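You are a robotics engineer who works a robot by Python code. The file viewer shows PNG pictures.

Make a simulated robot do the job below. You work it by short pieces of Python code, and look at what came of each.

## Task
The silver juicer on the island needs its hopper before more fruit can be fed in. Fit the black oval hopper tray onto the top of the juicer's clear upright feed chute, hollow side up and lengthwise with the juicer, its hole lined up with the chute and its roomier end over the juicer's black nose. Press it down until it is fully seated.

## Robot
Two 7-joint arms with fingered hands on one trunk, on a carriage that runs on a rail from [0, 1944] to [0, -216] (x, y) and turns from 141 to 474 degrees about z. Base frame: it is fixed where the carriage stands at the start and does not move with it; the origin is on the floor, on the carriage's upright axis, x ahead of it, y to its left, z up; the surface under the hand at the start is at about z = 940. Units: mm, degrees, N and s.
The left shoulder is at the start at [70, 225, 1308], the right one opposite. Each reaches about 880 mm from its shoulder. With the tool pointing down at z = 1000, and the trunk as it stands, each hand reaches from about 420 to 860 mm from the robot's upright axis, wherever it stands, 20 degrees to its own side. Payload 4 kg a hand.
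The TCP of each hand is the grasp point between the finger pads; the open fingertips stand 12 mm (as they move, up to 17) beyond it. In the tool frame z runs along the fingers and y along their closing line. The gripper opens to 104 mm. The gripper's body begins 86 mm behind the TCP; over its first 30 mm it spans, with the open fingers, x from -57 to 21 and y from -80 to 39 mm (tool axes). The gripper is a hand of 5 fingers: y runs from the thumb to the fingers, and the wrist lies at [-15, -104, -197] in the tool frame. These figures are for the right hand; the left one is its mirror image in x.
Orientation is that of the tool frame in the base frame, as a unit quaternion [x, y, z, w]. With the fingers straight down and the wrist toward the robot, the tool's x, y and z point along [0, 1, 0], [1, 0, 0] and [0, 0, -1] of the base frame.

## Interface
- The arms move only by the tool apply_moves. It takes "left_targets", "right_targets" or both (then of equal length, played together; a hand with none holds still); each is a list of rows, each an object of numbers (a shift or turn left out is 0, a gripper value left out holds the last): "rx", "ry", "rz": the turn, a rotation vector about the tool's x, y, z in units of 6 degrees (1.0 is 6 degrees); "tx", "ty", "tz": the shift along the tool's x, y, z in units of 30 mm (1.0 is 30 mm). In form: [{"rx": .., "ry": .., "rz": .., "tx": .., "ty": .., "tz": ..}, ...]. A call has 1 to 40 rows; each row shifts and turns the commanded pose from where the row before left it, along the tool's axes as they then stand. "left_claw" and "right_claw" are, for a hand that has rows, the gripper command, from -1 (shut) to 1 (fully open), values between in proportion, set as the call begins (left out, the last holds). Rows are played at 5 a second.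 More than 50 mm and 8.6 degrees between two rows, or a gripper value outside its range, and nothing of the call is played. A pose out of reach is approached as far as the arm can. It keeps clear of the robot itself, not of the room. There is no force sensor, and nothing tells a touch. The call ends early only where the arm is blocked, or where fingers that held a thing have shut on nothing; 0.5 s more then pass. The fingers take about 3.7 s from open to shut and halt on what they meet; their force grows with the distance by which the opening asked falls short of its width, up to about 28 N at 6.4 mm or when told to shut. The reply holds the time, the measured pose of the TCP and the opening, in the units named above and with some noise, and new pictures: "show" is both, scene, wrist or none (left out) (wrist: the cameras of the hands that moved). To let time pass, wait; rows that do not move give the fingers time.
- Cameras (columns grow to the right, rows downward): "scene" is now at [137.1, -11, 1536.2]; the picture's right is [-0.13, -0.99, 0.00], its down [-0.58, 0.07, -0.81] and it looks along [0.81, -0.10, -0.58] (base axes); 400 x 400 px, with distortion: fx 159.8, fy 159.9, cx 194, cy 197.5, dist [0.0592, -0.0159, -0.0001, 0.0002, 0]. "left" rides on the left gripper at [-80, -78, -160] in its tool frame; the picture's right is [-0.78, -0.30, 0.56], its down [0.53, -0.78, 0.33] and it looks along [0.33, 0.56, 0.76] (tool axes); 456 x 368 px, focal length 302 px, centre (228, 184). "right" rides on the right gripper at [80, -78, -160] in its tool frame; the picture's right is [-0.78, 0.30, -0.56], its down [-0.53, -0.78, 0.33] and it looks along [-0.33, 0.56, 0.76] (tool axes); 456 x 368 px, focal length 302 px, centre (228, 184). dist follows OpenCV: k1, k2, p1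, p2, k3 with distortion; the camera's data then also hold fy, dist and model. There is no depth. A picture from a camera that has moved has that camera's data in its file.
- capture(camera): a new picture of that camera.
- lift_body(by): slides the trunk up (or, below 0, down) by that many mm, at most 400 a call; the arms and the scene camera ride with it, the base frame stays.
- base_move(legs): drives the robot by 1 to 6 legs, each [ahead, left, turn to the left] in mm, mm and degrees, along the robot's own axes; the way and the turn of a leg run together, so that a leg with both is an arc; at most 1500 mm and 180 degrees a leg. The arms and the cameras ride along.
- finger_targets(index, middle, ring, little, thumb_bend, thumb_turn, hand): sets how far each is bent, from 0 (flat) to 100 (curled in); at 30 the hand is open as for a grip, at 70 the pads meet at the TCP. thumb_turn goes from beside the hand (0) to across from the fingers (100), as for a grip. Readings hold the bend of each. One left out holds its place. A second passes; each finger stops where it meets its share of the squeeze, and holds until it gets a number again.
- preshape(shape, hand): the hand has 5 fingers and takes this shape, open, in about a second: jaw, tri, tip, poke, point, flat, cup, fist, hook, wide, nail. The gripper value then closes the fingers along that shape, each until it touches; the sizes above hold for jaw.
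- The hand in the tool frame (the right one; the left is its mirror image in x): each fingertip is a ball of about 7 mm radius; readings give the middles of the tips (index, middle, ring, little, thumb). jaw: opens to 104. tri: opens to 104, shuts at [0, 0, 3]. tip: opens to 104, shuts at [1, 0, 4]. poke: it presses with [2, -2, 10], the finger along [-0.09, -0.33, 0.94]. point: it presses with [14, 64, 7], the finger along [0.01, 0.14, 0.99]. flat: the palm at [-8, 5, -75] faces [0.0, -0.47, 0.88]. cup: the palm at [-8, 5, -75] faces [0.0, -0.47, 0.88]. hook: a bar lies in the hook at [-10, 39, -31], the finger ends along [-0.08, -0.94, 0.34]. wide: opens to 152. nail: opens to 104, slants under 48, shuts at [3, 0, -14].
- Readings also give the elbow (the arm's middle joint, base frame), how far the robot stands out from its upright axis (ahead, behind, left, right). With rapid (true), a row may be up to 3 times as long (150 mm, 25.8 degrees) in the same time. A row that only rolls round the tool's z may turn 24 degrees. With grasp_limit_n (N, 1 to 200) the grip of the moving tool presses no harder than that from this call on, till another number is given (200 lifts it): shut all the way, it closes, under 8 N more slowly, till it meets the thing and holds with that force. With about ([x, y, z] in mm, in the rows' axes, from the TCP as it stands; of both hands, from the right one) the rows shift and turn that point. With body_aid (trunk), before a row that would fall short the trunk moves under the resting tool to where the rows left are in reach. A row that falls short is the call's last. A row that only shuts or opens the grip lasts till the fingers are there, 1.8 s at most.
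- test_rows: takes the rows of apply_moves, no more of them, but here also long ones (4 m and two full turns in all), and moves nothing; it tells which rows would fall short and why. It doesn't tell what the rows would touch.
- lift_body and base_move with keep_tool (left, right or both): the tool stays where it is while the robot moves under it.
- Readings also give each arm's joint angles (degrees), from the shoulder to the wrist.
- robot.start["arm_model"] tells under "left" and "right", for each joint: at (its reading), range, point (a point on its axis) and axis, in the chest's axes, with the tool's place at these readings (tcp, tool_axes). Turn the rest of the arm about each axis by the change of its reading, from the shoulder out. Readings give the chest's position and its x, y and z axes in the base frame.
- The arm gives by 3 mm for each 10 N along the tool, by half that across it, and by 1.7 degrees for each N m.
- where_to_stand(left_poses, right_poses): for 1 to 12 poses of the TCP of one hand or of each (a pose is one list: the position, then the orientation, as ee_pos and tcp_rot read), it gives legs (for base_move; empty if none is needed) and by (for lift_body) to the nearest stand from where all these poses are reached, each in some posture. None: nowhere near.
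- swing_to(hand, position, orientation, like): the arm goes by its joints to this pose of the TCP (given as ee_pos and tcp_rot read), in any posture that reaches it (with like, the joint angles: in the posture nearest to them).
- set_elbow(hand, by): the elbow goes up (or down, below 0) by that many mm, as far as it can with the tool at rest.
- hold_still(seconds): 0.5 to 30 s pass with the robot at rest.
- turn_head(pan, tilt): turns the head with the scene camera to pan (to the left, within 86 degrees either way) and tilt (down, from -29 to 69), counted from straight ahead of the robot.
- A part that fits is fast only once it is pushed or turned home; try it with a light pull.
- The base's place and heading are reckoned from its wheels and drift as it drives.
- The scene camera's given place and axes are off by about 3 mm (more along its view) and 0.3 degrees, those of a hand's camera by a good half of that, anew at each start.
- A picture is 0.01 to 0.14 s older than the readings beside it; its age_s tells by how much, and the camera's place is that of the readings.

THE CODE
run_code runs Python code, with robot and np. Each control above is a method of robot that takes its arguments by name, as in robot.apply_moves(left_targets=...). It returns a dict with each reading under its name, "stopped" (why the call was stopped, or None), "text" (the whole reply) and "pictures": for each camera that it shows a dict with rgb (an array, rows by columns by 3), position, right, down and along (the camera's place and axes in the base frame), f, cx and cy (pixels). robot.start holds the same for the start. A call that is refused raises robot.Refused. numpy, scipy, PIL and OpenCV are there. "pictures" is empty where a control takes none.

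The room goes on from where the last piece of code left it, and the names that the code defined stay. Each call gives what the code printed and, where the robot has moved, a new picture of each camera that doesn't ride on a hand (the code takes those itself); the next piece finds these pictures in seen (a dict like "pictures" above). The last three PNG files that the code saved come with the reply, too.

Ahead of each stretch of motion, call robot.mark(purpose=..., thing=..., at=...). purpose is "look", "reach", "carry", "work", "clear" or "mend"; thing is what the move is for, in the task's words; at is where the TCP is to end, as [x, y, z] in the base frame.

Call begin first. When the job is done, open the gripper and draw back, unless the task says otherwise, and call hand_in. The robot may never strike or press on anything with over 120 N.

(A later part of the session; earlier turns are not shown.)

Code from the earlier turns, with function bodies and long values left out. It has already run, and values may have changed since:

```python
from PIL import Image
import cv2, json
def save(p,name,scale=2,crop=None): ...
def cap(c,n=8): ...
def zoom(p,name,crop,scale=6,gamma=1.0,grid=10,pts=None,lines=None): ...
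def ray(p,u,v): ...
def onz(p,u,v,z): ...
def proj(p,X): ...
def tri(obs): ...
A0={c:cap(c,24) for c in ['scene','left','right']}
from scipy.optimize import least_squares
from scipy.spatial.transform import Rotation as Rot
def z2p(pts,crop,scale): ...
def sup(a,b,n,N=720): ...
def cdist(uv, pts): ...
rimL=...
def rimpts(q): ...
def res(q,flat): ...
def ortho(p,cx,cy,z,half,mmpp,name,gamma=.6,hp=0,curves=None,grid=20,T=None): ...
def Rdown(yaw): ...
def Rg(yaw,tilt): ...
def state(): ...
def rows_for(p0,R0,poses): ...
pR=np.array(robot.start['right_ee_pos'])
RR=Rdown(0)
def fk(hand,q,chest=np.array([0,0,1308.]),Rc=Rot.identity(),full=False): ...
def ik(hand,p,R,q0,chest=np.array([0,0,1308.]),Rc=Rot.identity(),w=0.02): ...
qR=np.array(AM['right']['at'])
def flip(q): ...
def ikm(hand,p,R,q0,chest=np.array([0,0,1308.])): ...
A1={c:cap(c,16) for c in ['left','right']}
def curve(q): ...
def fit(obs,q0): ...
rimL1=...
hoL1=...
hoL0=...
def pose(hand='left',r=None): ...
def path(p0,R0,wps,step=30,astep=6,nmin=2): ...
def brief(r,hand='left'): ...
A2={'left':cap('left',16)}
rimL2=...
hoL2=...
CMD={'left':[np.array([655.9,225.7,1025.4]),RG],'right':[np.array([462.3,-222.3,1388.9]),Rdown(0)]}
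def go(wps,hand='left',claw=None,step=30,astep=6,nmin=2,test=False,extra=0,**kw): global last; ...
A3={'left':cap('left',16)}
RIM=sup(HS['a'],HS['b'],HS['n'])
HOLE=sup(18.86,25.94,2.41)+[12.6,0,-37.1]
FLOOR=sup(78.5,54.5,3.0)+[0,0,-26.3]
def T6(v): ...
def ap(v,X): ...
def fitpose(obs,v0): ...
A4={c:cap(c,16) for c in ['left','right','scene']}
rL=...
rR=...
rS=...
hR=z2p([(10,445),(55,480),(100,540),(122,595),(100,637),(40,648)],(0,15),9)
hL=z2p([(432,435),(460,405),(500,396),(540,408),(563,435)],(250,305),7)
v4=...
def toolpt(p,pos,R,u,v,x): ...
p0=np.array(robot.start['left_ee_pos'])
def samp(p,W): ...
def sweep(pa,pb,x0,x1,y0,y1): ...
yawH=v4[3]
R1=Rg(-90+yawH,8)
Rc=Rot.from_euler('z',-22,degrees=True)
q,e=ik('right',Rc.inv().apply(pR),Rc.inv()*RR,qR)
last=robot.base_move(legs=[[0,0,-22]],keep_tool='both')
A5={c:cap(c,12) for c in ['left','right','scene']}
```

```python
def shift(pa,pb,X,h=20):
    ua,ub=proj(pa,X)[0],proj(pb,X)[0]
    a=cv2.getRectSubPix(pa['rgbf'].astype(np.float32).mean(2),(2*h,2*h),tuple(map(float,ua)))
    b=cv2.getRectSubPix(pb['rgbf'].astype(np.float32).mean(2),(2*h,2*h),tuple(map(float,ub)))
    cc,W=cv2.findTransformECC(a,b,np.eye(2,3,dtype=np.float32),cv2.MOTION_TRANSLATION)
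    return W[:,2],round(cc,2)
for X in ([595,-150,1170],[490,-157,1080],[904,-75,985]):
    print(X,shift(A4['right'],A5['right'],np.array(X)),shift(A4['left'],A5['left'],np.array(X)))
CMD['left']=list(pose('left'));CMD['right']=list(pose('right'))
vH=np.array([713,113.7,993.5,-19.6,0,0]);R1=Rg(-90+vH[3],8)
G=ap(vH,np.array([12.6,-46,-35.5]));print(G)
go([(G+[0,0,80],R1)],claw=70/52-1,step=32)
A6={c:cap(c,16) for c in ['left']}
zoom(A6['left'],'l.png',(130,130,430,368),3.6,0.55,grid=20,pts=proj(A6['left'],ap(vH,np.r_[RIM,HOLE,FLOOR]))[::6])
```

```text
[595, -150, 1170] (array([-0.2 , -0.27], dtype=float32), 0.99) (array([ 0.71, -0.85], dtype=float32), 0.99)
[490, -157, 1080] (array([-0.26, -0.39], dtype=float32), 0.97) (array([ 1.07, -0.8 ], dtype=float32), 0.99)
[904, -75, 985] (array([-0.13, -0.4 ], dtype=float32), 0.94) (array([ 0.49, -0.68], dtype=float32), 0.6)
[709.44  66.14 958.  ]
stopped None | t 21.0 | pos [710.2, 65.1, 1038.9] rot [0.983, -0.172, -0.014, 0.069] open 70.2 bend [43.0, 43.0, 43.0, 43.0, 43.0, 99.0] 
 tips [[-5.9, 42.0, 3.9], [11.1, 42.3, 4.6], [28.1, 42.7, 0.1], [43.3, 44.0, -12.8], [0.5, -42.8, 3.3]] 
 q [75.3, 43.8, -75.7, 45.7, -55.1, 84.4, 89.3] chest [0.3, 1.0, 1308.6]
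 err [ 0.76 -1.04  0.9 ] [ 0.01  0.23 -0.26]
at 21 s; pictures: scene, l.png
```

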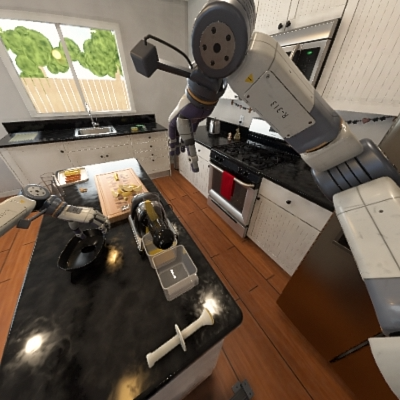

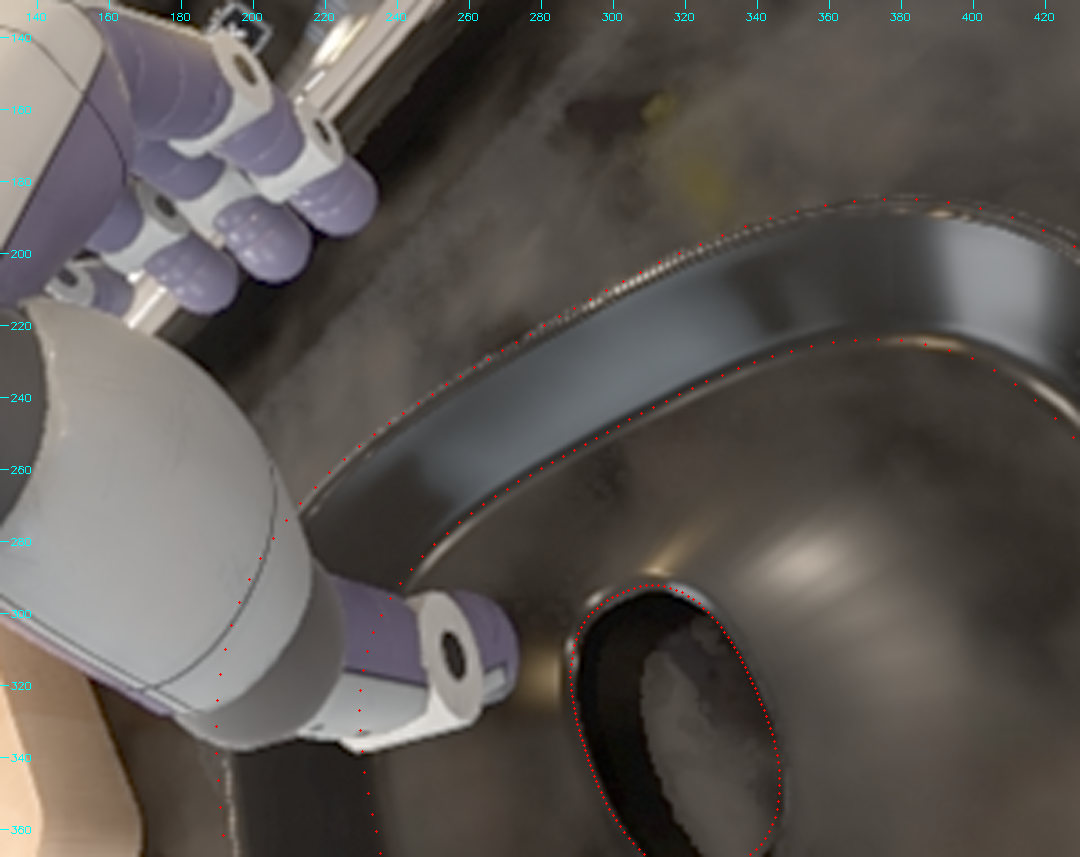

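```python
Ri,ti=T6(vH)
print([Ri.inv().apply(onz(A6['left'],u,v,940)-ti)[:2]-[12.6,0] for u,v in z2p([(700,617),(665,635),(645,665),(643,720),(660,790),(690,850)],(130,130),3.6)])
G=ap(vH,np.array([11.8,-44.3,-36]))
go([(G,R1)],claw=62/52-1,step=18)
last=robot.apply_moves(left_targets=[{'tx':0}]*2,left_claw=22/52-1);brief(last)
A7={c:cap(c,16) for c in ['left','right']}
zoom(A7['left'],'l.png',(130,100,456,368),3.3,0.55,grid=20,pts=proj(A7['left'],ap(vH,np.r_[RIM,HOLE,FLOOR]))[::6])
zoom(A7['right'],'r.png',(0,0,90,130),8,0.5,grid=10)
```

```text
[array([ -9.98, -19.72]), array([ -1.08, -19.38]), array([  5.78, -15.49]), array([10.76, -5.65]), array([12.71,  7.66]), array([11.19, 19.28])]
stopped None | t 22.7 | pos [710.0, 67.2, 957.5] rot [0.983, -0.172, -0.013, 0.069] open 62.3 bend [46.0, 46.0, 46.0, 46.0, 46.0, 99.0] 
 tips [[-5.9, 37.7, 4.0], [11.4, 38.6, 4.0], [27.8, 39.5, -0.2], [42.0, 41.3, -13.4], [-0.3, -39.1, 2.2]] 
 q [68.9, 38.3, -75.5, 35.1, -54.8, 82.2, 79.8] chest [-0.1, 1.0, 1308.6]
 err [ 0.74 -0.81  0.  ] [-0.01  0.11 -0.26]
stopped None | t 24.5 | pos [710.1, 67.6, 957.7] rot [0.983, -0.172, -0.013, 0.067] open 23.1 bend [62.0, 63.0, 63.0, 63.0, 58.0, 100.0] 
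 tips [[-6.2, 18.3, 3.0], [10.4, 16.3, 2.6], [28.1, 16.8, -0.5], [42.2, 18.8, -11.7], [-0.6, -21.5, 2.9]] 
 q [69.1, 38.3, -75.7, 35.2, -55.0, 82.2, 79.9] chest [-0.2, 1.1, 1308.6]
at 24 s; pictures: scene, l.png, r.png
```

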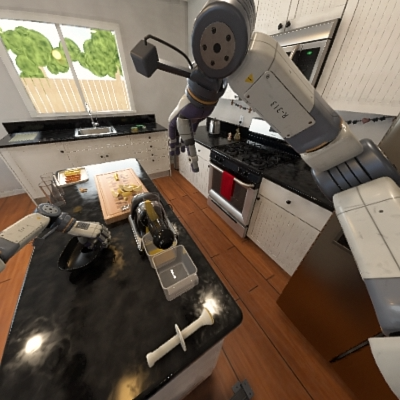

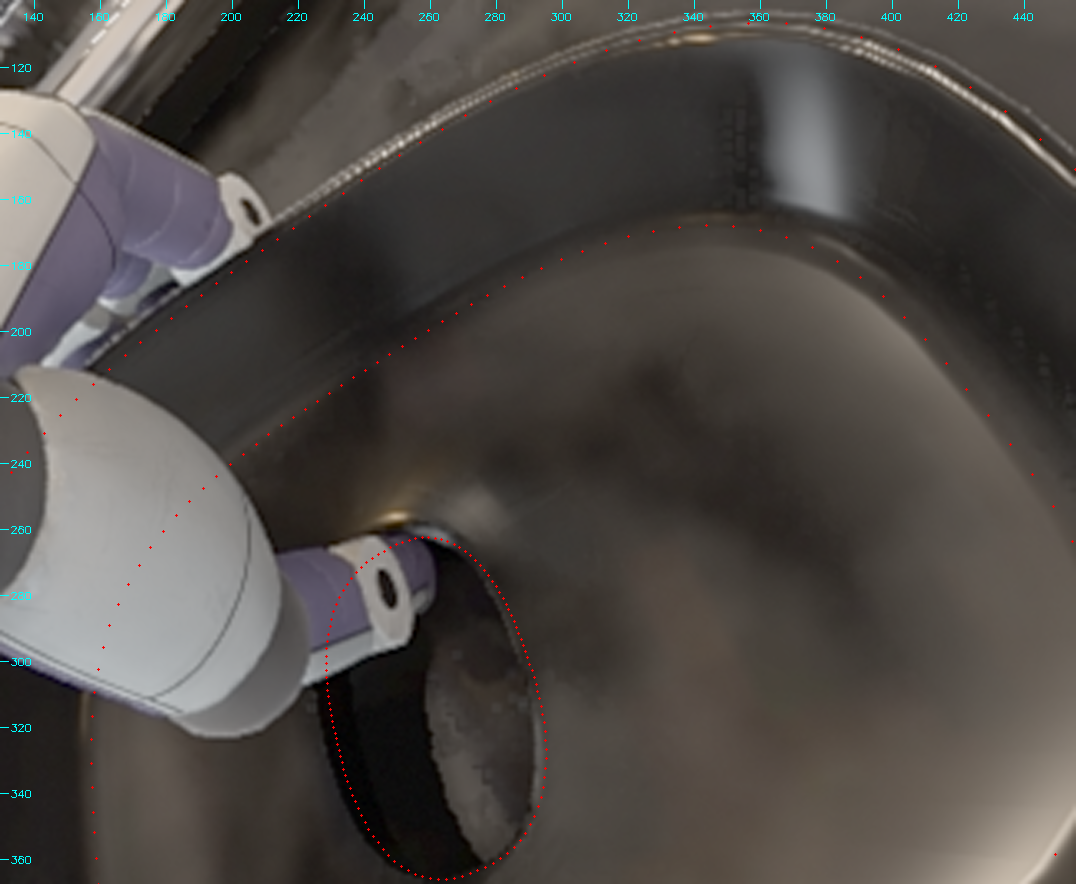

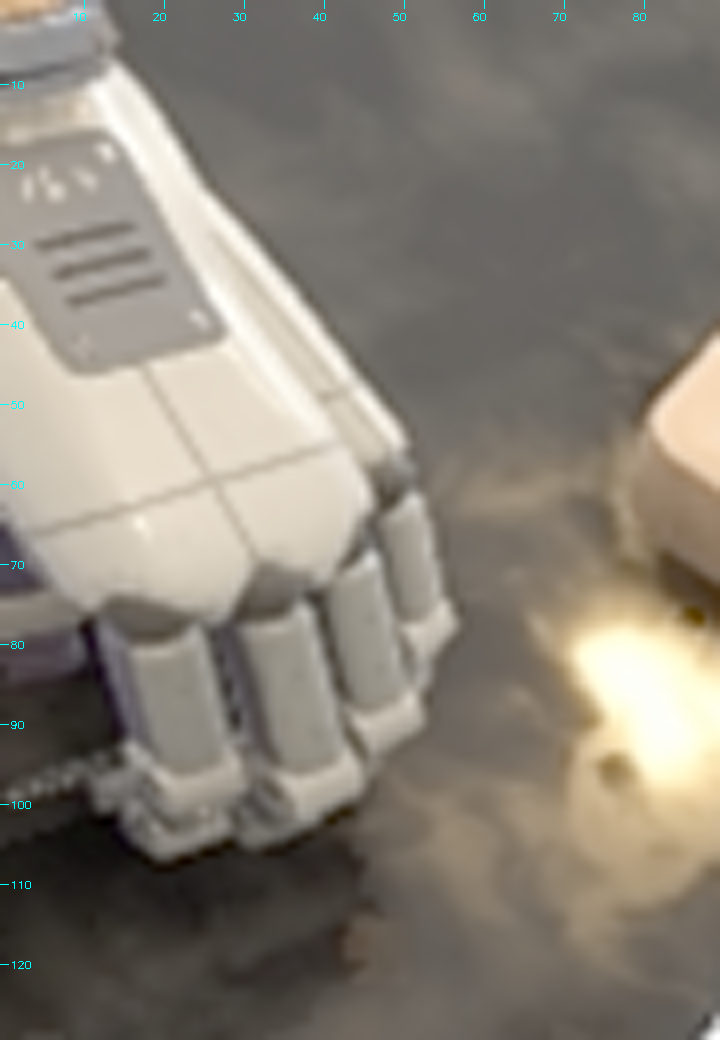

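```python
last=robot.apply_moves(left_targets=[{'tx':0}]*2,left_claw=13/52-1);brief(last)
A8={c:cap(c,8) for c in ['left']}
zoom(A8['left'],'l0.png',(130,100,456,368),3,0.55,grid=20,pts=proj(A7['left'],ap(vH,np.r_[RIM,HOLE,FLOOR]))[::6])
if last['left_opening']>16:
    robot.mark(purpose="carry",thing="black oval hopper tray",at=[591,-203,1228])
    go([(G+[0,0,40],R1)],step=10)
    A9={c:cap(c,16) for c in ['left','scene']}
    zoom(A9['left'],'l.png',(130,100,456,368),3,0.55,grid=20,pts=proj(A7['left'],ap(vH,np.r_[RIM,HOLE,FLOOR]))[::6])
```

```text
stopped None | t 25.3 | pos [710.1, 67.7, 958.0] rot [0.983, -0.172, -0.012, 0.066] open 21.8 bend [63.0, 65.0, 64.0, 64.0, 58.0, 100.0] 
 tips [[-5.2, 16.8, 2.5], [11.0, 15.6, 2.1], [26.3, 15.8, 0.0], [42.1, 17.7, -12.0], [-0.6, -21.5, 2.9]] 
 q [69.1, 38.4, -75.7, 35.3, -55.1, 82.1, 80.1] chest [-0.3, 1.1, 1308.6]
stopped None | t 26.9 | pos [709.9, 66.0, 996.8] rot [0.983, -0.171, -0.012, 0.069] open 8.1 bend [70.0, 70.0, 68.0, 66.0, 66.0, 100.0] 
 tips [[-6.5, 8.0, 3.2], [11.0, 7.8, 2.8], [27.2, 10.1, -0.5], [42.5, 13.6, -12.2], [1.3, -8.7, 0.6]] 
 q [71.9, 41.4, -75.4, 41.0, -55.2, 83.1, 84.7] chest [0.2, 1.0, 1308.5]
 err [ 0.64 -2.01 -0.7 ] [-0.03  0.01 -0.14]
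at 27 s; pictures: scene, l0.png, l.png
```

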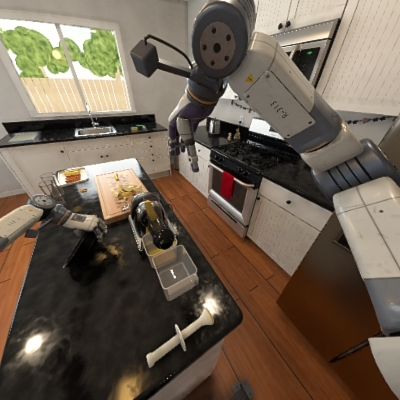

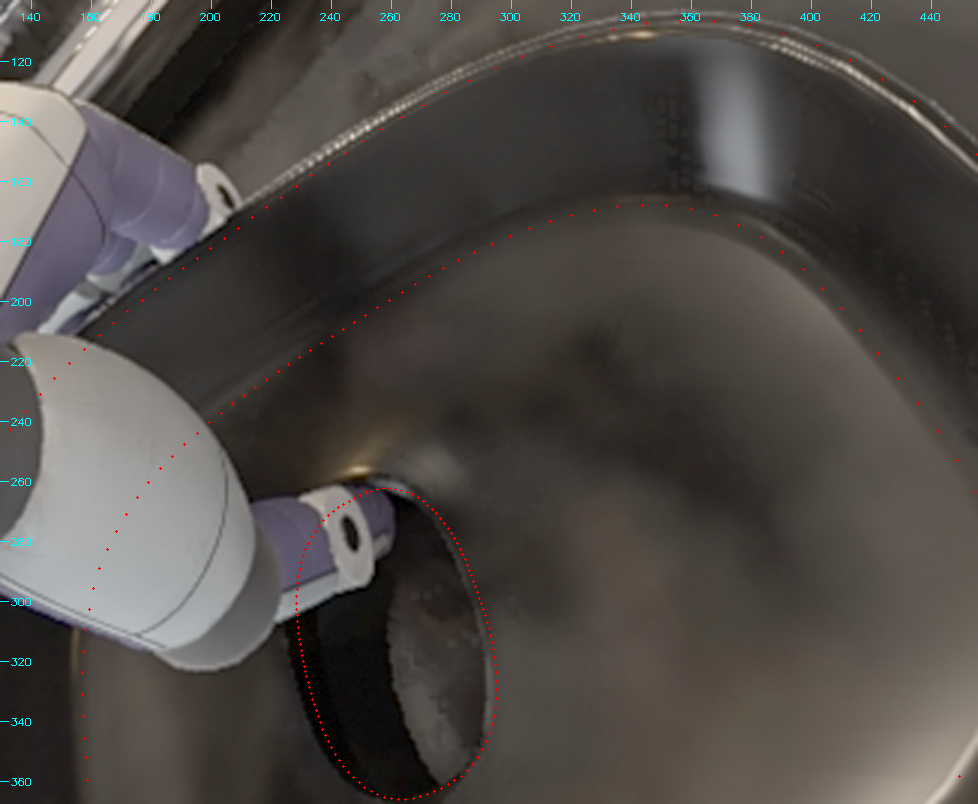

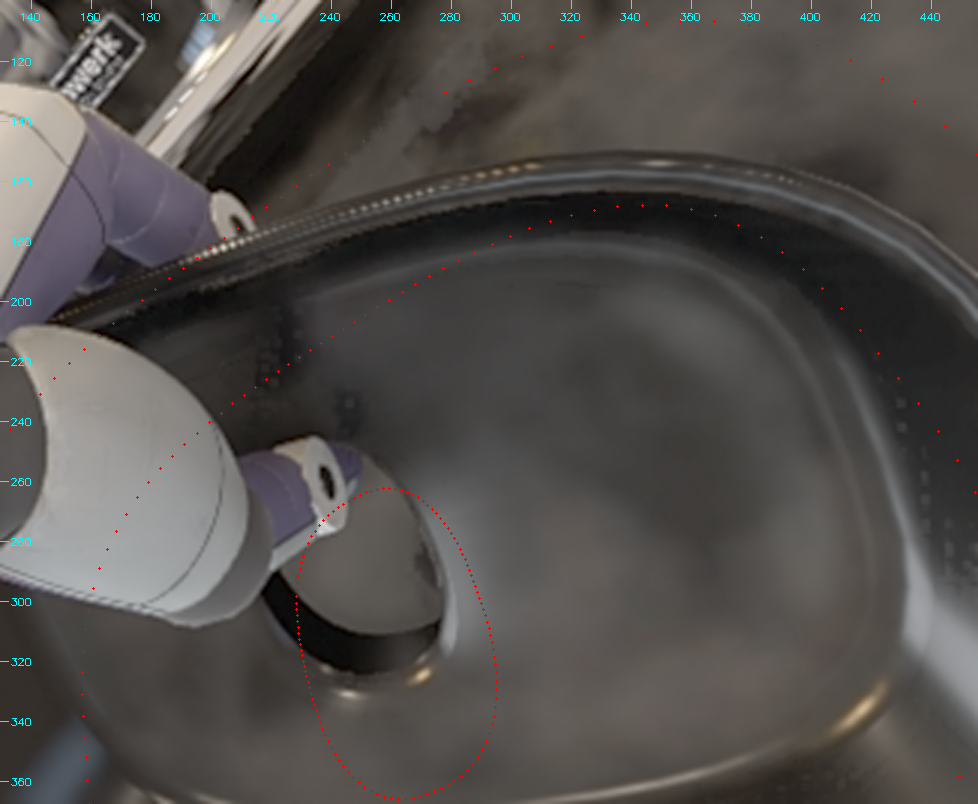

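```python
r9=z2p([(60,320),(130,287),(225,247),(300,222),(380,200),(460,178),(540,165),(650,160),(740,168),(820,190),(900,237),(965,305)],(130,100),3)
f9=z2p([(300,305),(400,270),(500,250),(600,245),(700,262),(780,315),(845,400),(890,520),(900,630),(860,712),(750,755),(620,785),(250,795)],(130,100),3)
h9=z2p([(365,458),(400,495),(432,550),(444,610),(428,652),(390,673),(345,674),(300,650),(270,605)],(130,100),3)
v9=fitpose([(A9['left'],RIM,r9),(A9['left'],FLOOR,f9),(A9['left'],HOLE,h9)],[713,120,1015,-20,0,-30])
pt,Rt=pose('left')
for nm,X in dict(rim=[12.6,-71,-1],corner=[12.6,-60,-33],holeR=[12.6,-26,-37],collarR=[12.6,-31,-53],collarL=[12.6,31,-53],cornerL=[0,60,-33],rimL=[0,71,0],com=[0,0,-27]).items():
    W=ap(v9,np.array(X));print(nm,W,Rt.inv().apply(W-pt))
A9['right']=cap('right',12);A9b=cap('left',4)
zoom(A9['scene'],'s.png',(30,185,130,295),9,0.45,grid=10,pts=proj(A9['scene'],ap(v9,RIM))[::12])
zoom(A9['right'],'r.png',(0,0,90,130),8,0.45,grid=10)
zoom(A9b,'l.png',(0,0,456,368),2.3,0.55,grid=20,pts=proj(A9b,ap(v9,np.r_[RIM,HOLE,FLOOR]))[::6])
```

```text
pose [ 727.    122.01 1015.97  -30.67   -4.38  -49.34] rms 2.72 sd [0.24 0.34 0.49 0.23 0.5  0.42]
rim [ 710.32   77.23 1069.99] [ -3.39  -0.39 -73.97]
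corner [ 703.52   61.38 1040.88] [ -4.45  12.6  -42.74]
holeR [ 715.14   76.72 1012.56] [  1.31  -9.54 -17.26]
collarR [ 707.72   63.22 1005.95] [-1.11  4.6  -8.59]
collarL [731.42  96.14 959.05] [ 10.07 -40.56  32.4 ]
cornerL [738.58 131.5  949.15] [  4.87 -77.29  37.21]
rimL [754.13 159.71 962.27] [   9.99 -106.95   19.78]
com [717.71 103.71 998.43] [ -5.39 -37.53  -6.94]
at 27 s; pictures: s.png, r.png, l.png
```

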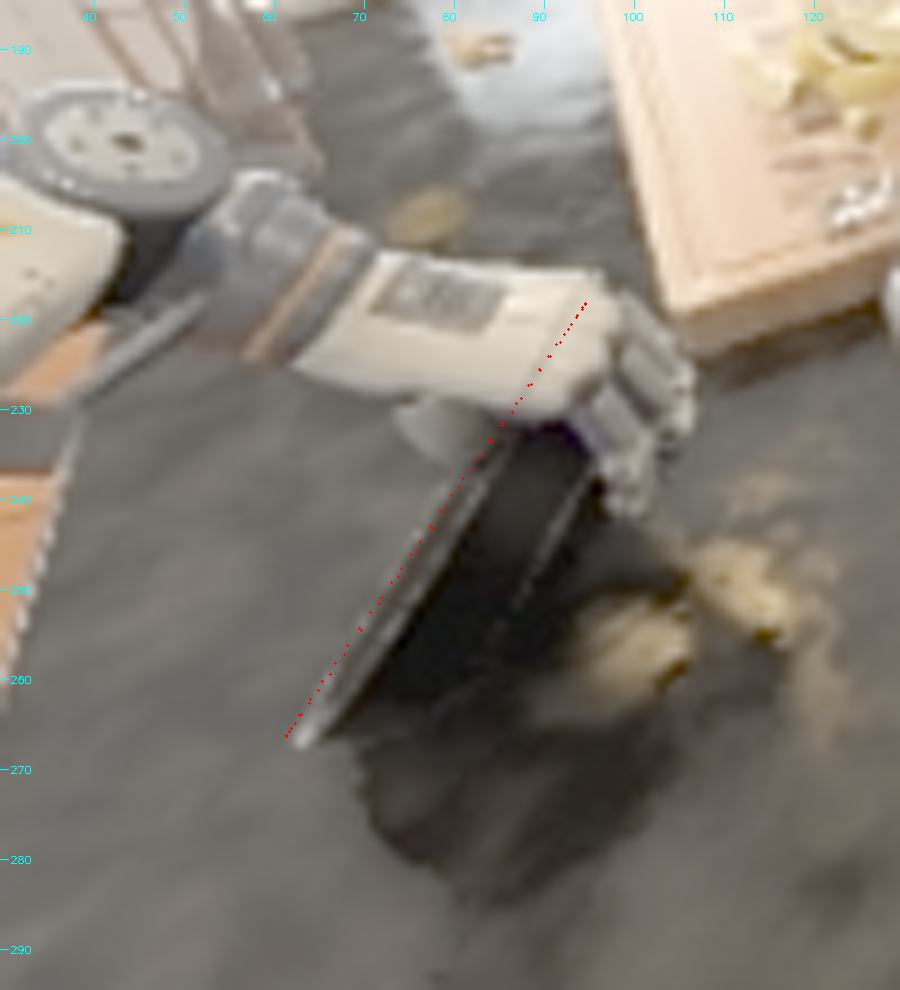

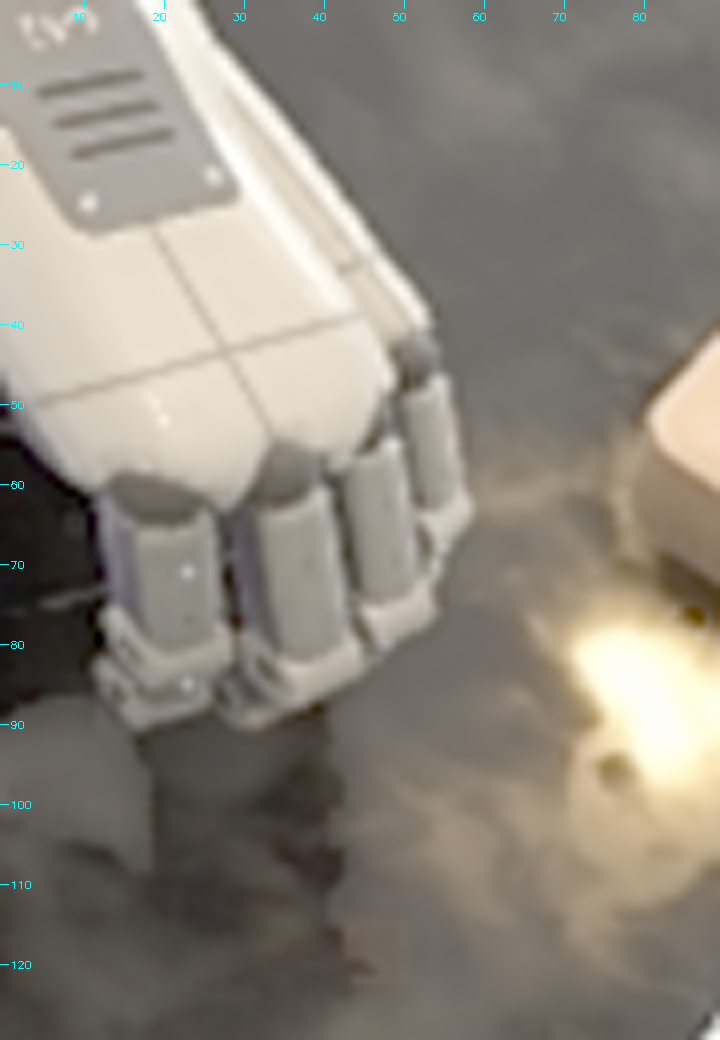

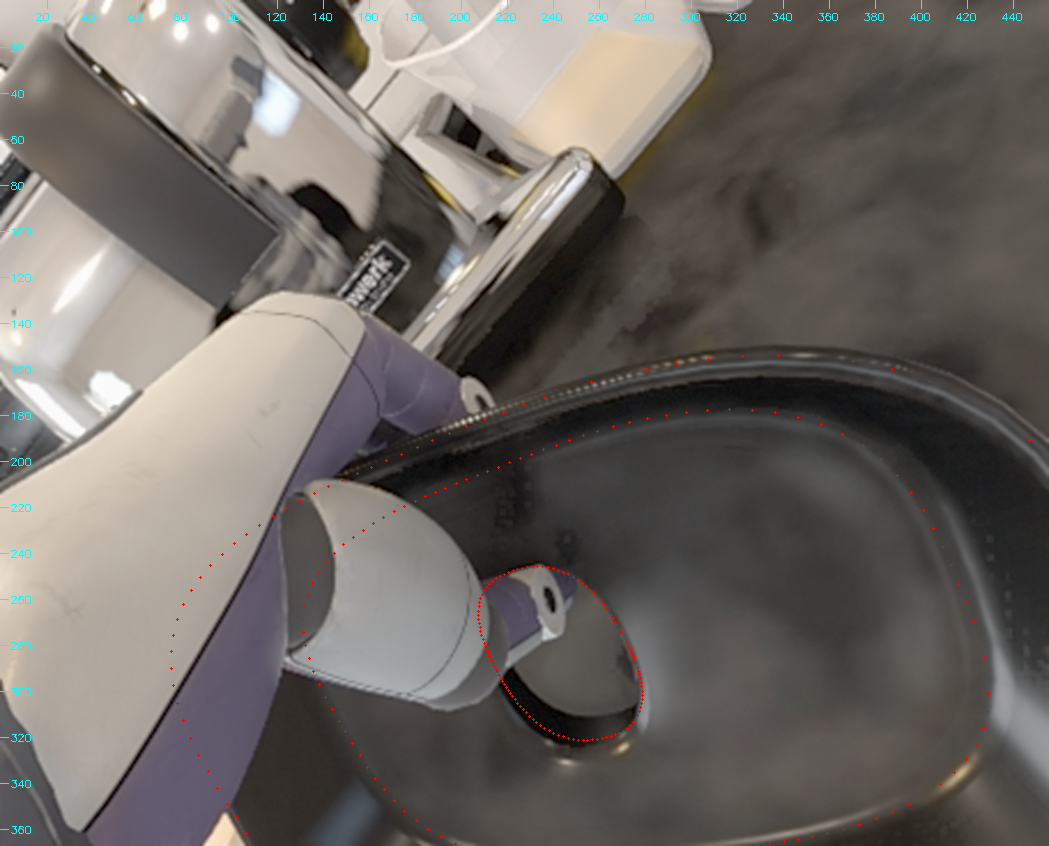

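```python
zoom(A8['left'],'l0.png',(210,245,310,368),8,0.35,grid=10)
zoom(A9['left'],'l.png',(200,235,300,345),9,0.45,grid=10)
# fingertip balls vs picture, to check the camera's mount
def ballc(p,X,r=7.5):
    d=X-p['position'];d/=np.linalg.norm(d);a=np.cross(d,[0,0,1]);a/=np.linalg.norm(a);b=np.cross(d,a)
    t=np.linspace(0,2*np.pi,40);return proj(p,X+r*(np.outer(np.cos(t),a)+np.outer(np.sin(t),b)))
tips6=np.array([[-5.9, 42.0, 3.9], [11.1, 42.3, 4.6], [28.1, 42.7, 0.1], [43.3, 44.0, -12.8], [0.5, -42.8, 3.3]])
W=Rot.from_quat([0.983, -0.172, -0.014, 0.069]).apply(tips6)+[710.2, 65.1, 1038.9]
zoom(A6['left'],'l2.png',(160,150,300,345),5,0.6,grid=10,pts=np.concatenate([ballc(A6['left'],w) for w in W]))
print(np.abs(A9b['rgbf']-A9['left']['rgbf']).mean())
```

```text
3.0244036339149503
at 27 s; pictures: l0.png, l.png, l2.png
```

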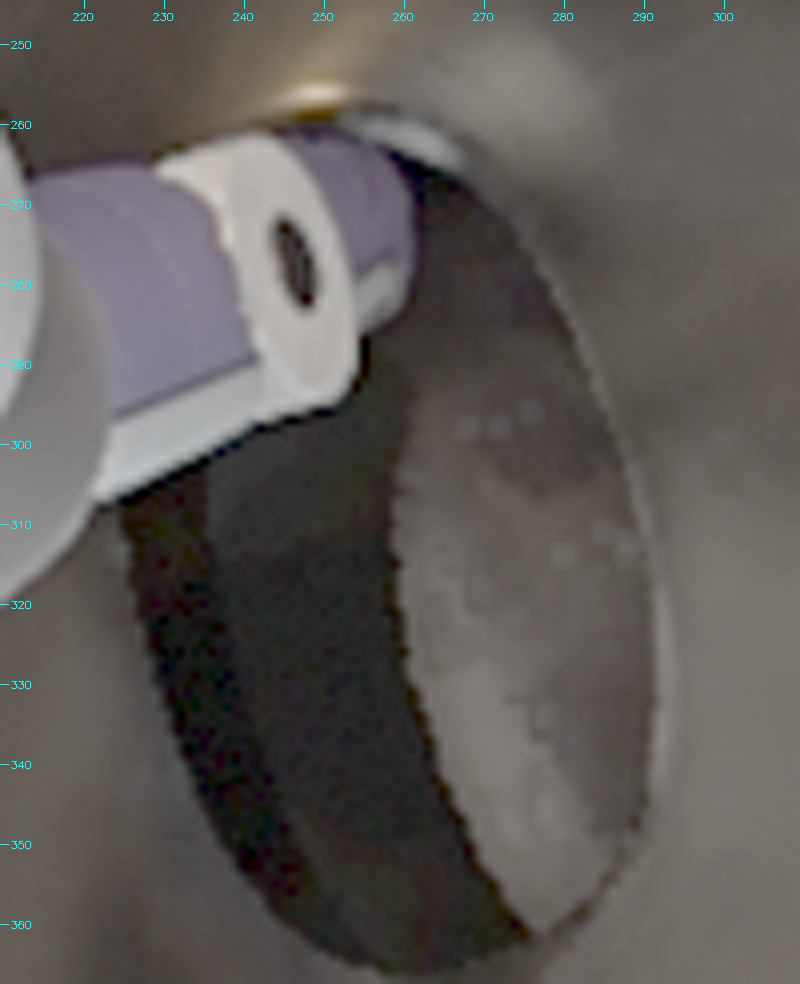

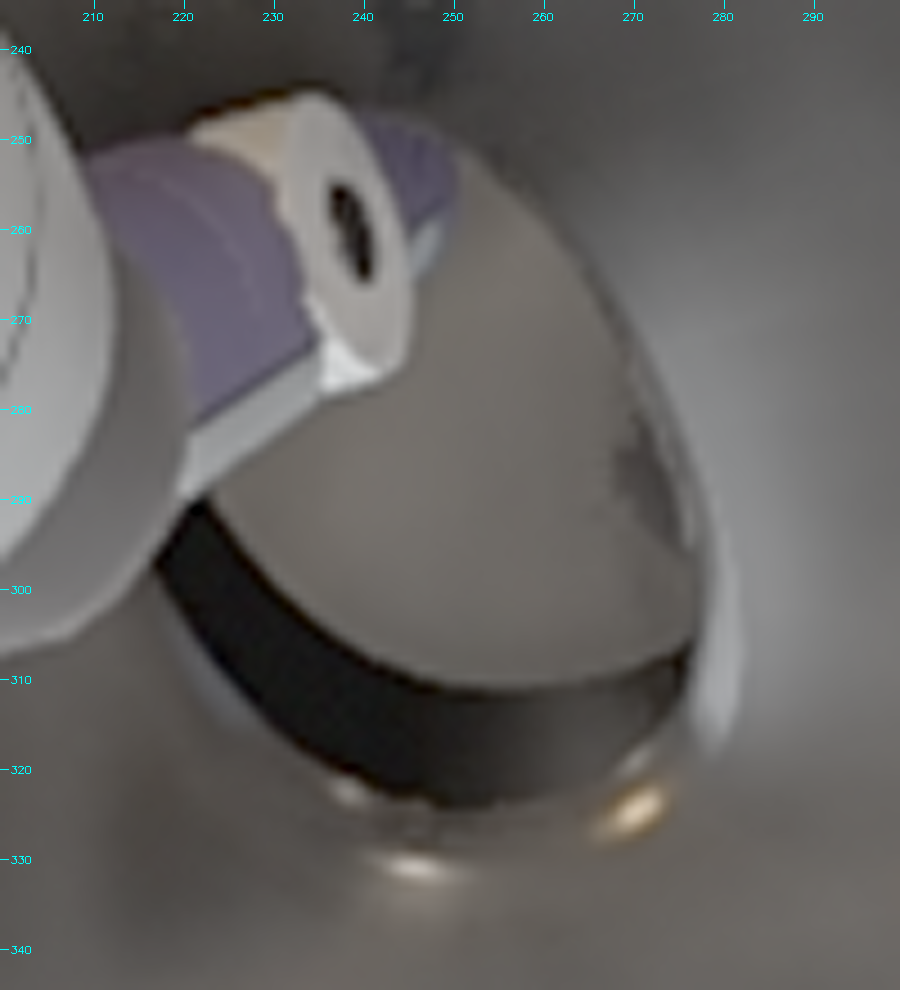

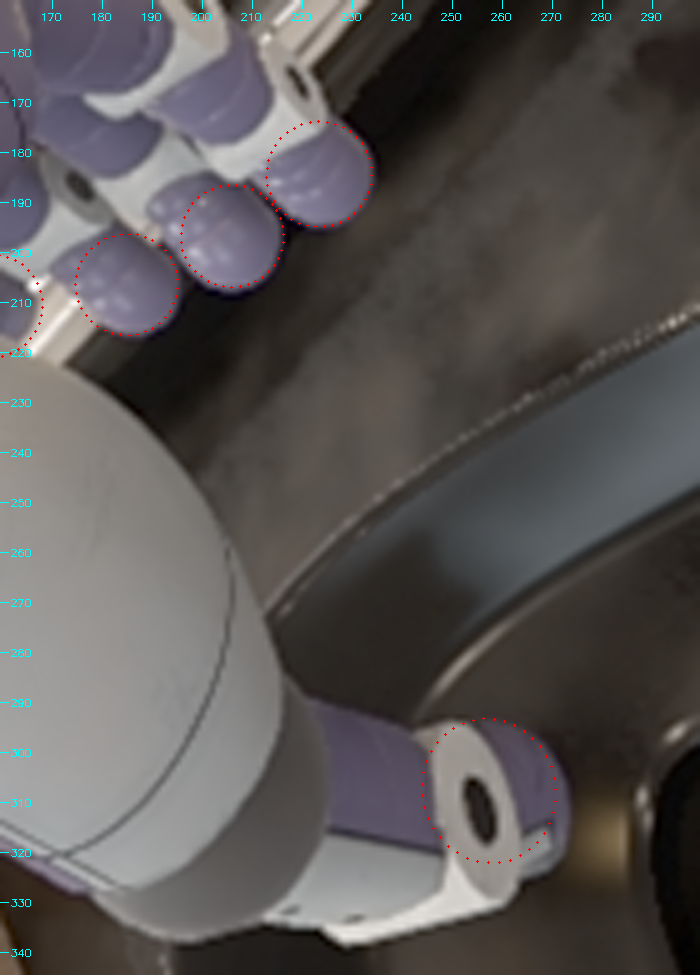

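```python
r6=z2p([(310,503),(350,462),(420,410),(490,365),(560,320),(640,280),(720,243),(800,215),(880,202),(950,205),(1020,220),(1070,243)],(130,130),3.6)
h6=z2p([(572,690),(577,640),(600,607),(630,591),(665,590),(700,605),(735,650),(762,710),(780,780),(775,835),(610,830),(585,765)],(130,130),3.6)
m6=z2p([(700,617),(665,635),(645,665),(643,720),(660,790),(690,850)],(130,130),3.6)
r8=z2p([(75,328),(160,267),(250,205),(330,152),(410,105),(490,65),(570,35),(650,22),(730,22),(810,42),(890,82),(965,135)],(130,100),3)
h8=z2p([(340,122),(390,143),(460,182),(520,245),(575,335),(620,445),(648,560),(655,680),(645,810),(605,885),(540,938),(470,970),(390,975),(310,945),(230,865),(170,745),(135,620),(122,520)],(210,245),8)
t8=z2p([(205,480),(213,560),(235,660),(268,770),(315,880)],(210,245),8)
m8=z2p([(405,410),(395,500),(395,600),(415,720),(460,830),(525,925)],(210,245),8)
h9=z2p([(455,145),(520,195),(580,270),(635,360),(680,460),(697,560),(690,670),(660,735),(600,780),(520,803),(440,805),(360,780),(280,725),(215,655),(160,570)],(200,235),9)
t9=z2p([(205,495),(250,560),(320,625),(400,672),(490,690),(580,683),(650,662),(688,640)],(200,235),9)
def shapes(s):
    return sup(s[0],s[1],s[2]),sup(s[3],s[4],s[5])+[s[6],0,s[7]],sup(s[8],s[9],s[5])+[s[6],0,s[10]],sup(s[3],s[4],s[5])+[s[6],0,2*s[10]-s[7]]
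def res(x):
    Rm,Ho,Tu,Mi=shapes(x[:11]);z=x[11]
    va=[x[12],x[13],z,x[14],0,0];vb=[x[15],x[16],z,x[17],0,0];v8=x[18:24];v9=x[24:30]
    O=[(A0['left'],va,Rm,rimL,1),(A1['left'],va,Rm,rimL1,1),(A2['left'],va,Rm,rimL2,1),(A0['left'],va,Ho,hoL0,1),(A1['left'],va,Ho,hoL1,1),(A2['left'],va,Ho,hoL2,1),
       (A4['left'],vb,Rm,rL,.5),(A6['left'],vb,Rm,r6,1),(A6['left'],vb,Ho,h6,1),(A6['left'],vb,Mi,m6,1),
       (A8['left'],v8,Rm,r8,.7),(A8['left'],v8,Ho,h8,1),(A8['left'],v8,Tu,t8,1),(A8['left'],v8,Mi,m8,.5),
       (A9['left'],v9,Rm,r9,.5),(A9['left'],v9,Ho,h9,1),(A9['left'],v9,Tu,t9,1)]
    return np.concatenate([w*cdist(proj(p,ap(v,C)),pts) for p,v,C,pts,w in O])
x0=np.r_[97.5,69.4,2.9,18.86,25.94,2.41,12.6,-37.1,19,26,-53,993.5,688.7,142.5,0,713,113.7,-19.6,713,113,994,-19.6,0,0,v9]
s=least_squares(res,x0);sd=np.sqrt(np.diag(np.linalg.pinv(s.jac.T@s.jac)))
print(s.x[:12],'\n',sd[:12],'\n',s.x[12:18],'\n',s.x[18:24],'\n',s.x[24:],np.std(s.fun))
XS=s.x
for v,pos,quat,tips in [(XS[18:24],[710.1, 67.7, 958.0],[0.983, -0.172, -0.012, 0.066],[[-5.2, 16.8, 2.5], [11.0, 15.6, 2.1], [26.3, 15.8, 0.0], [42.1, 17.7, -12.0], [-0.6, -21.5, 2.9]]),(XS[24:],last['left_ee_pos'],last['left_tcp_rot'],last['left_fingertips'])]:
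    Ri,ti=T6(v);print(Ri.inv().apply(Rot.from_quat(quat).apply(tips)+pos-ti))
```

```text
[ 97.36  69.58   2.89  19.15  26.37   2.3   13.02 -36.76  23.43  29.45 -54.45 993.8 ] 
 [0.39 0.24 0.05 0.2  0.27 0.07 0.46 0.5  0.51 0.76 0.72 0.34] 
 [688.14 142.39   0.14 713.16 115.14 -19.61] 
 [714.43 115.84 995.84 -21.94   0.05  -2.87] 
 [ 725.09  118.93 1011.3   -28.87   -8.96  -45.51] 0.6741793810253132
[[  9.43 -61.45 -41.18]
 [ 25.58 -59.63 -40.85]
 [ 40.86 -59.1  -38.71]
 [ 56.66 -59.41 -26.56]
 [ 12.65 -23.18 -44.79]]
[[  4.51 -31.67 -57.17]
 [ 21.59 -27.89 -56.63]
 [ 38.24 -28.07 -55.37]
 [ 55.33 -34.43 -48.25]
 [  9.5  -18.73 -44.76]]
at 27 s; pictures: none, as the robot has not moved
```

```python
RIM,HOLE,TUBE,MIRR=shapes(XS[:11])
robot.mark(purpose="mend",thing="black oval hopper tray",at=[700,40,965])
rt=np.array([np.sin(np.radians(-22)),-np.cos(np.radians(-22)),0])
p0,R0=CMD['left'];p1=p0+14*rt+[0,0,-15]
rows=[{'tx':0}]*3+rows_for(p0,R0,path(p0,R0,[(p1,R0)],nmin=6))
last=robot.apply_moves(left_targets=rows,left_claw=70/52-1);brief(last);CMD['left']=[p1,R0]
B1={c:cap(c,12) for c in ['left','scene']}
zoom(B1['left'],'l.png',(100,80,456,368),3,0.55,grid=20)
zoom(B1['scene'],'s.png',(30,185,130,295),8,0.45,grid=10)
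```

```text
stopped None | t 30.0 | pos [704.1, 54.3, 982.5] rot [0.983, -0.171, -0.012, 0.068] open 68.0 bend [43.0, 43.0, 43.0, 43.0, 44.0, 99.0] 
 tips [[-5.7, 42.1, 4.3], [10.9, 41.8, 3.6], [26.7, 42.7, -0.1], [43.1, 44.3, -12.7], [0.0, -43.6, 3.3]] 
 q [70.4, 41.0, -75.5, 42.6, -55.3, 80.8, 85.2] chest [0.1, 1.1, 1308.5]
at 30 s; pictures: scene, l.png, s.png
```

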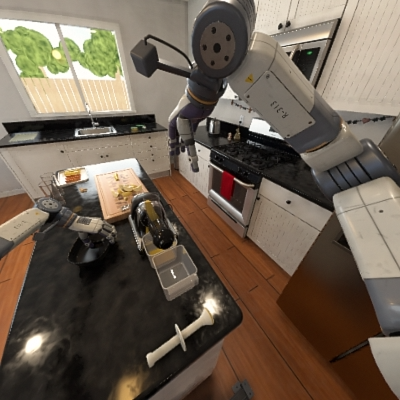

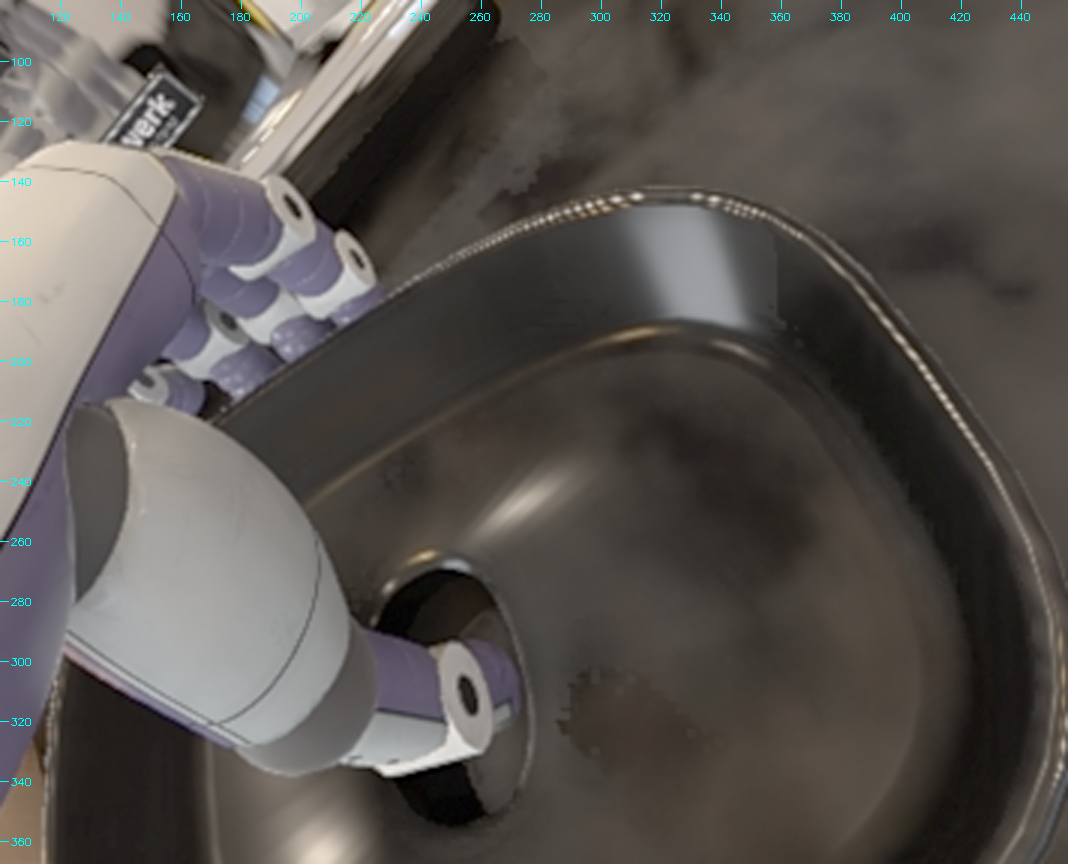

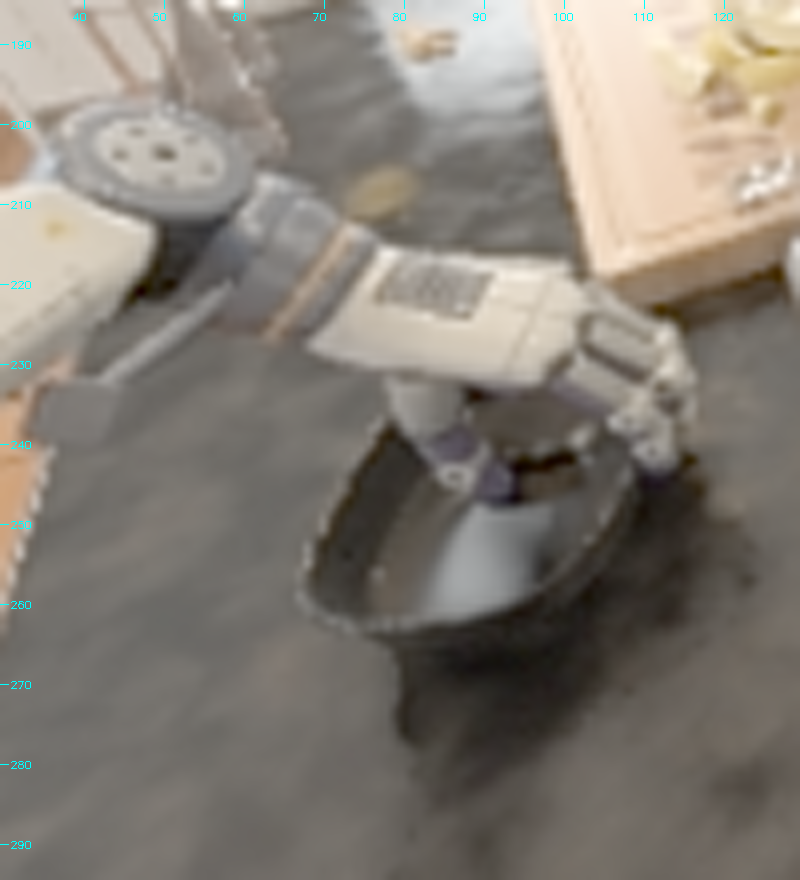

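```python
rB=z2p([(222,408),(280,365),(330,330),(390,290),(470,250),(540,220),(620,198),(700,195),(760,210),(820,248),(870,305),(930,385),(990,465),(1035,545),(1060,640),(1060,755),(1025,840),(53,730),(48,830)],(100,80),3)
hB=z2p([(376,620),(395,588),(420,572),(450,567),(480,580),(505,615),(522,665),(532,720),(524,780),(498,812),(455,827),(420,813),(395,780)],(100,80),3)
vB=fitpose([(B1['left'],RIM,rB),(B1['left'],HOLE,hB)],[713,90,994,-22,0,0])
def tips_in(v,r=None,hand='left'):
    r=r or last;Ri,ti=T6(v);p,R=pose(hand,r);return Ri.inv().apply(R.apply(r[hand+'_fingertips'])+p-ti)
print(tips_in(vB))
p0=np.array(robot.start['left_ee_pos'])
for nm,uv,x in [('PIP',(292,206),-14),('DIP',(359,258),-13.5),('thIP',(468,695),-9)]:
    u,v=z2p([uv],(100,80),3)[0];print('open70',nm,toolpt(A0['left'],p0,Rdown(0),u,v,x))
zoom(B1['left'],'l.png',(100,80,456,368),3,0.55,grid=20,pts=proj(B1['left'],ap(vB,np.r_[RIM,HOLE]))[::6])
zoom(A0['left'],'l0.png',(140,120,240,210),9,0.6,grid=10)
```

```text
pose [720.41  85.17 992.68 -21.18   0.62  -2.8 ] rms 0.78 sd [0.24 0.26 0.52 0.53 0.39 0.58]
[[ -8.59 -76.58 -12.48]
 [  7.99 -75.81 -11.62]
 [ 23.75 -75.98  -7.67]
 [ 40.01 -76.05   5.21]
 [ -4.92   8.99 -19.09]]
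open70 PIP [-14.    51.42 -35.26]
open70 DIP [-13.5   49.35 -11.33]
open70 thIP [ -9.   -47.71 -21.71]
at 30 s; pictures: l.png, l0.png
```

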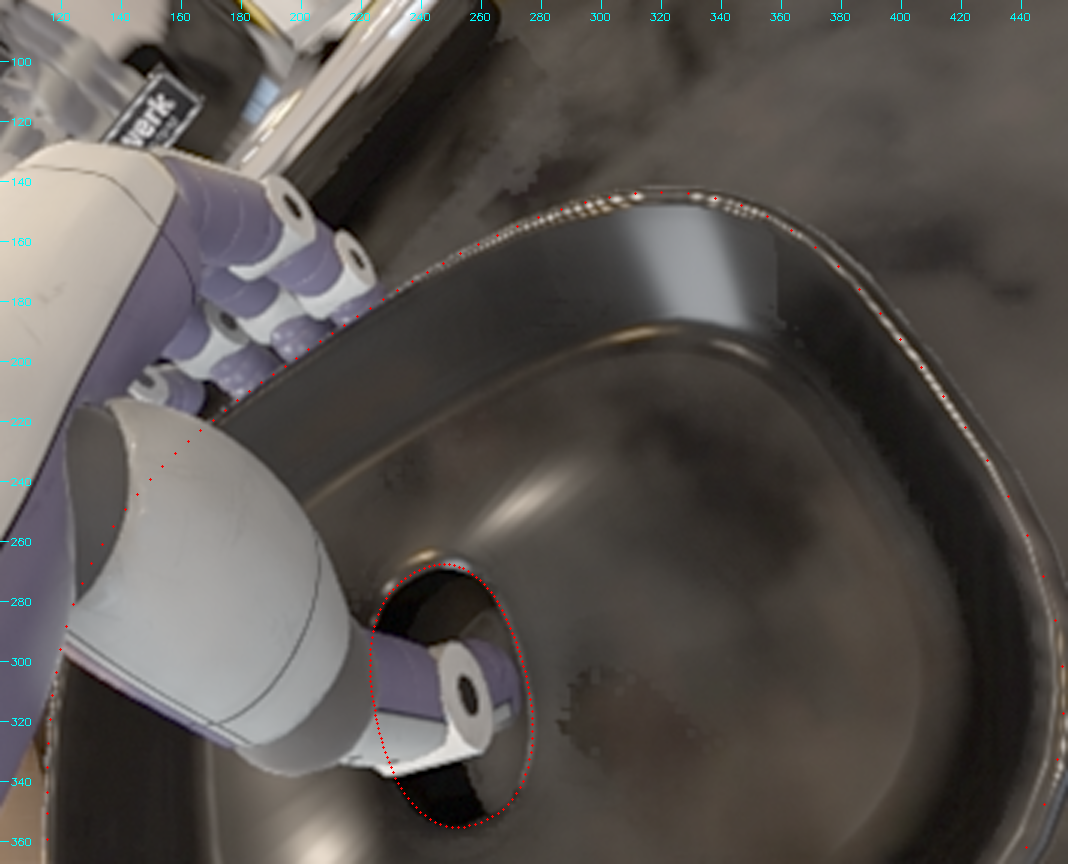

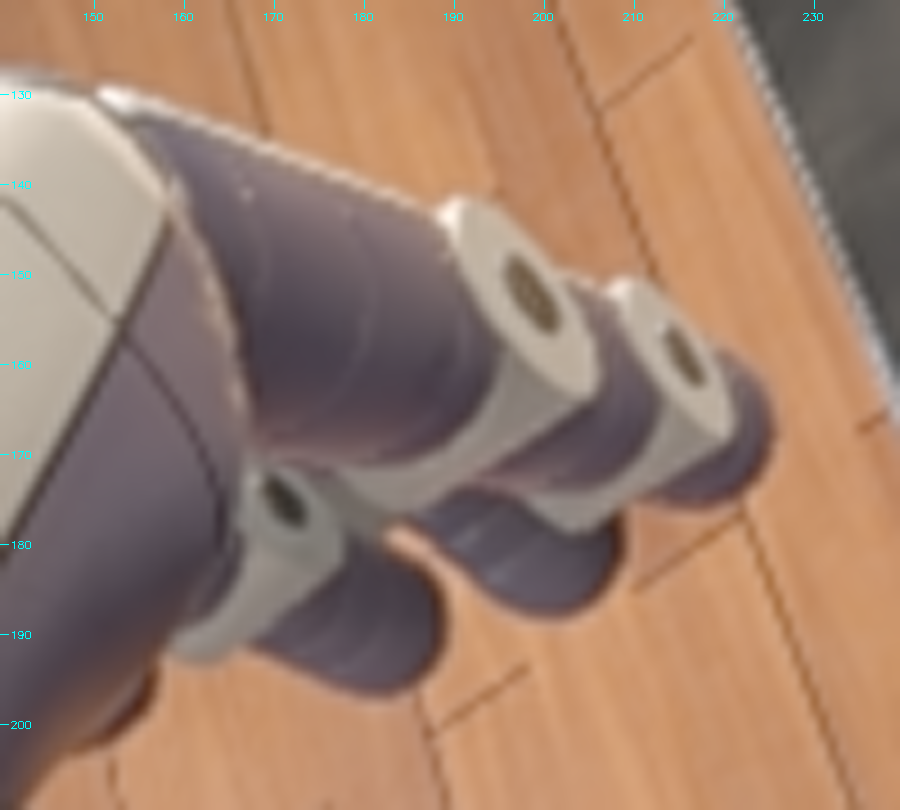

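```python
last=robot.finger_targets(hand='left',index=21,middle=21,ring=21,little=21,thumb_bend=62);brief(last)
B2={c:cap(c,12) for c in ['left']}
zoom(B2['left'],'l.png',(100,80,456,368),3,0.55,grid=20,pts=proj(B2['left'],ap(vB,np.r_[RIM,HOLE]))[::6])
ball=np.array(last['left_fingertips'][4])
def at_ball(v,X,R): return (ap(v,np.array(X,float))-R.apply(ball),R)
vH=np.array([720,83,993.8,-21.2,0,0])
for yaw in (-98,-101):
    wps=[at_ball(vH,[14,-11,-24],Rg(yaw-2,26)),at_ball(vH,[14,-13,-43],Rg(yaw,31)),at_ball(vH,[15.5,-20.5,-43.3],Rg(yaw,31))]
    go(wps,test=True,step=10,astep=4)
    Rc=Rot.from_euler('z',-22.2,degrees=True);q=np.array(last['left_joint angles'])
    for P,R in [wps[-1],([600,-193,1280],Rg(yaw+21,31)),([600,-193,1235],Rg(yaw+21,31))]:
        q,e,m=ikm('left',Rc.inv().apply(P),Rc.inv()*R,q);print(P,q.round(),e,m)
```

```text
stopped None | t 31.5 | pos [704.1, 54.2, 982.5] rot [0.983, -0.171, -0.012, 0.069] open 72.6 bend [22.0, 21.0, 21.0, 21.0, 62.0, 98.0] 
 tips [[-7.2, 68.4, -2.2], [10.3, 74.5, 1.2], [28.3, 72.0, -4.4], [46.3, 63.9, -23.0], [-2.3, -18.3, 3.3]] 
 q [70.4, 41.0, -75.5, 42.6, -55.3, 80.8, 85.2] chest [0.1, 1.1, 1308.5]
10 every row is in reach
left fingertips at the last pose, as now bent (base frame): [[712.0, -13.0, 1000.0], [729.0, -22.0, 1000.0], [747.0, -19.0, 1004.0], [767.0, -6.0, 1015.0], [727.0, 58.0, 950.0]]
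[727.37  44.11 962.75] [ 68.  30. -95.  10. -10.  88.  67.] 0.8 8.1
[600, -193, 1280] [ 124.   40. -123.   97.  -29.   13.  141.] 0.0 23.6
[600, -193, 1235] [ 118.   41. -122.   98.  -32.    9.  140.] 0.0 24.7
10 left hand would fall short: row 7, 8 (row 7: the arm is stretched; short by 4.0 mm and 1.0 degrees; the last pose is in reach with the trunk moved by -50.0 mm; with body_aid the robot looks for a place from which the rows are in reach)
left fingertips at the last pose, as now bent (base frame): [[709.0, -12.0, 1000.0], [725.0, -22.0, 1000.0], [743.0, -20.0, 1004.0], [764.0, -8.0, 1015.0], [727.0, 58.0, 950.0]]
[726.63  44.11 962.75] [ 67.  28. -75.   7. -31.  91.  67.] 5.7 5.4
[600, -193, 1280] [ 120.   41. -117.   95.  -32.   18.  140.] 0.0 29.5
[600, -193, 1235] [ 114.   42. -116.   96.  -35.   14.  139.] 0.0 31.0
at 32 s; pictures: scene, l.png
```

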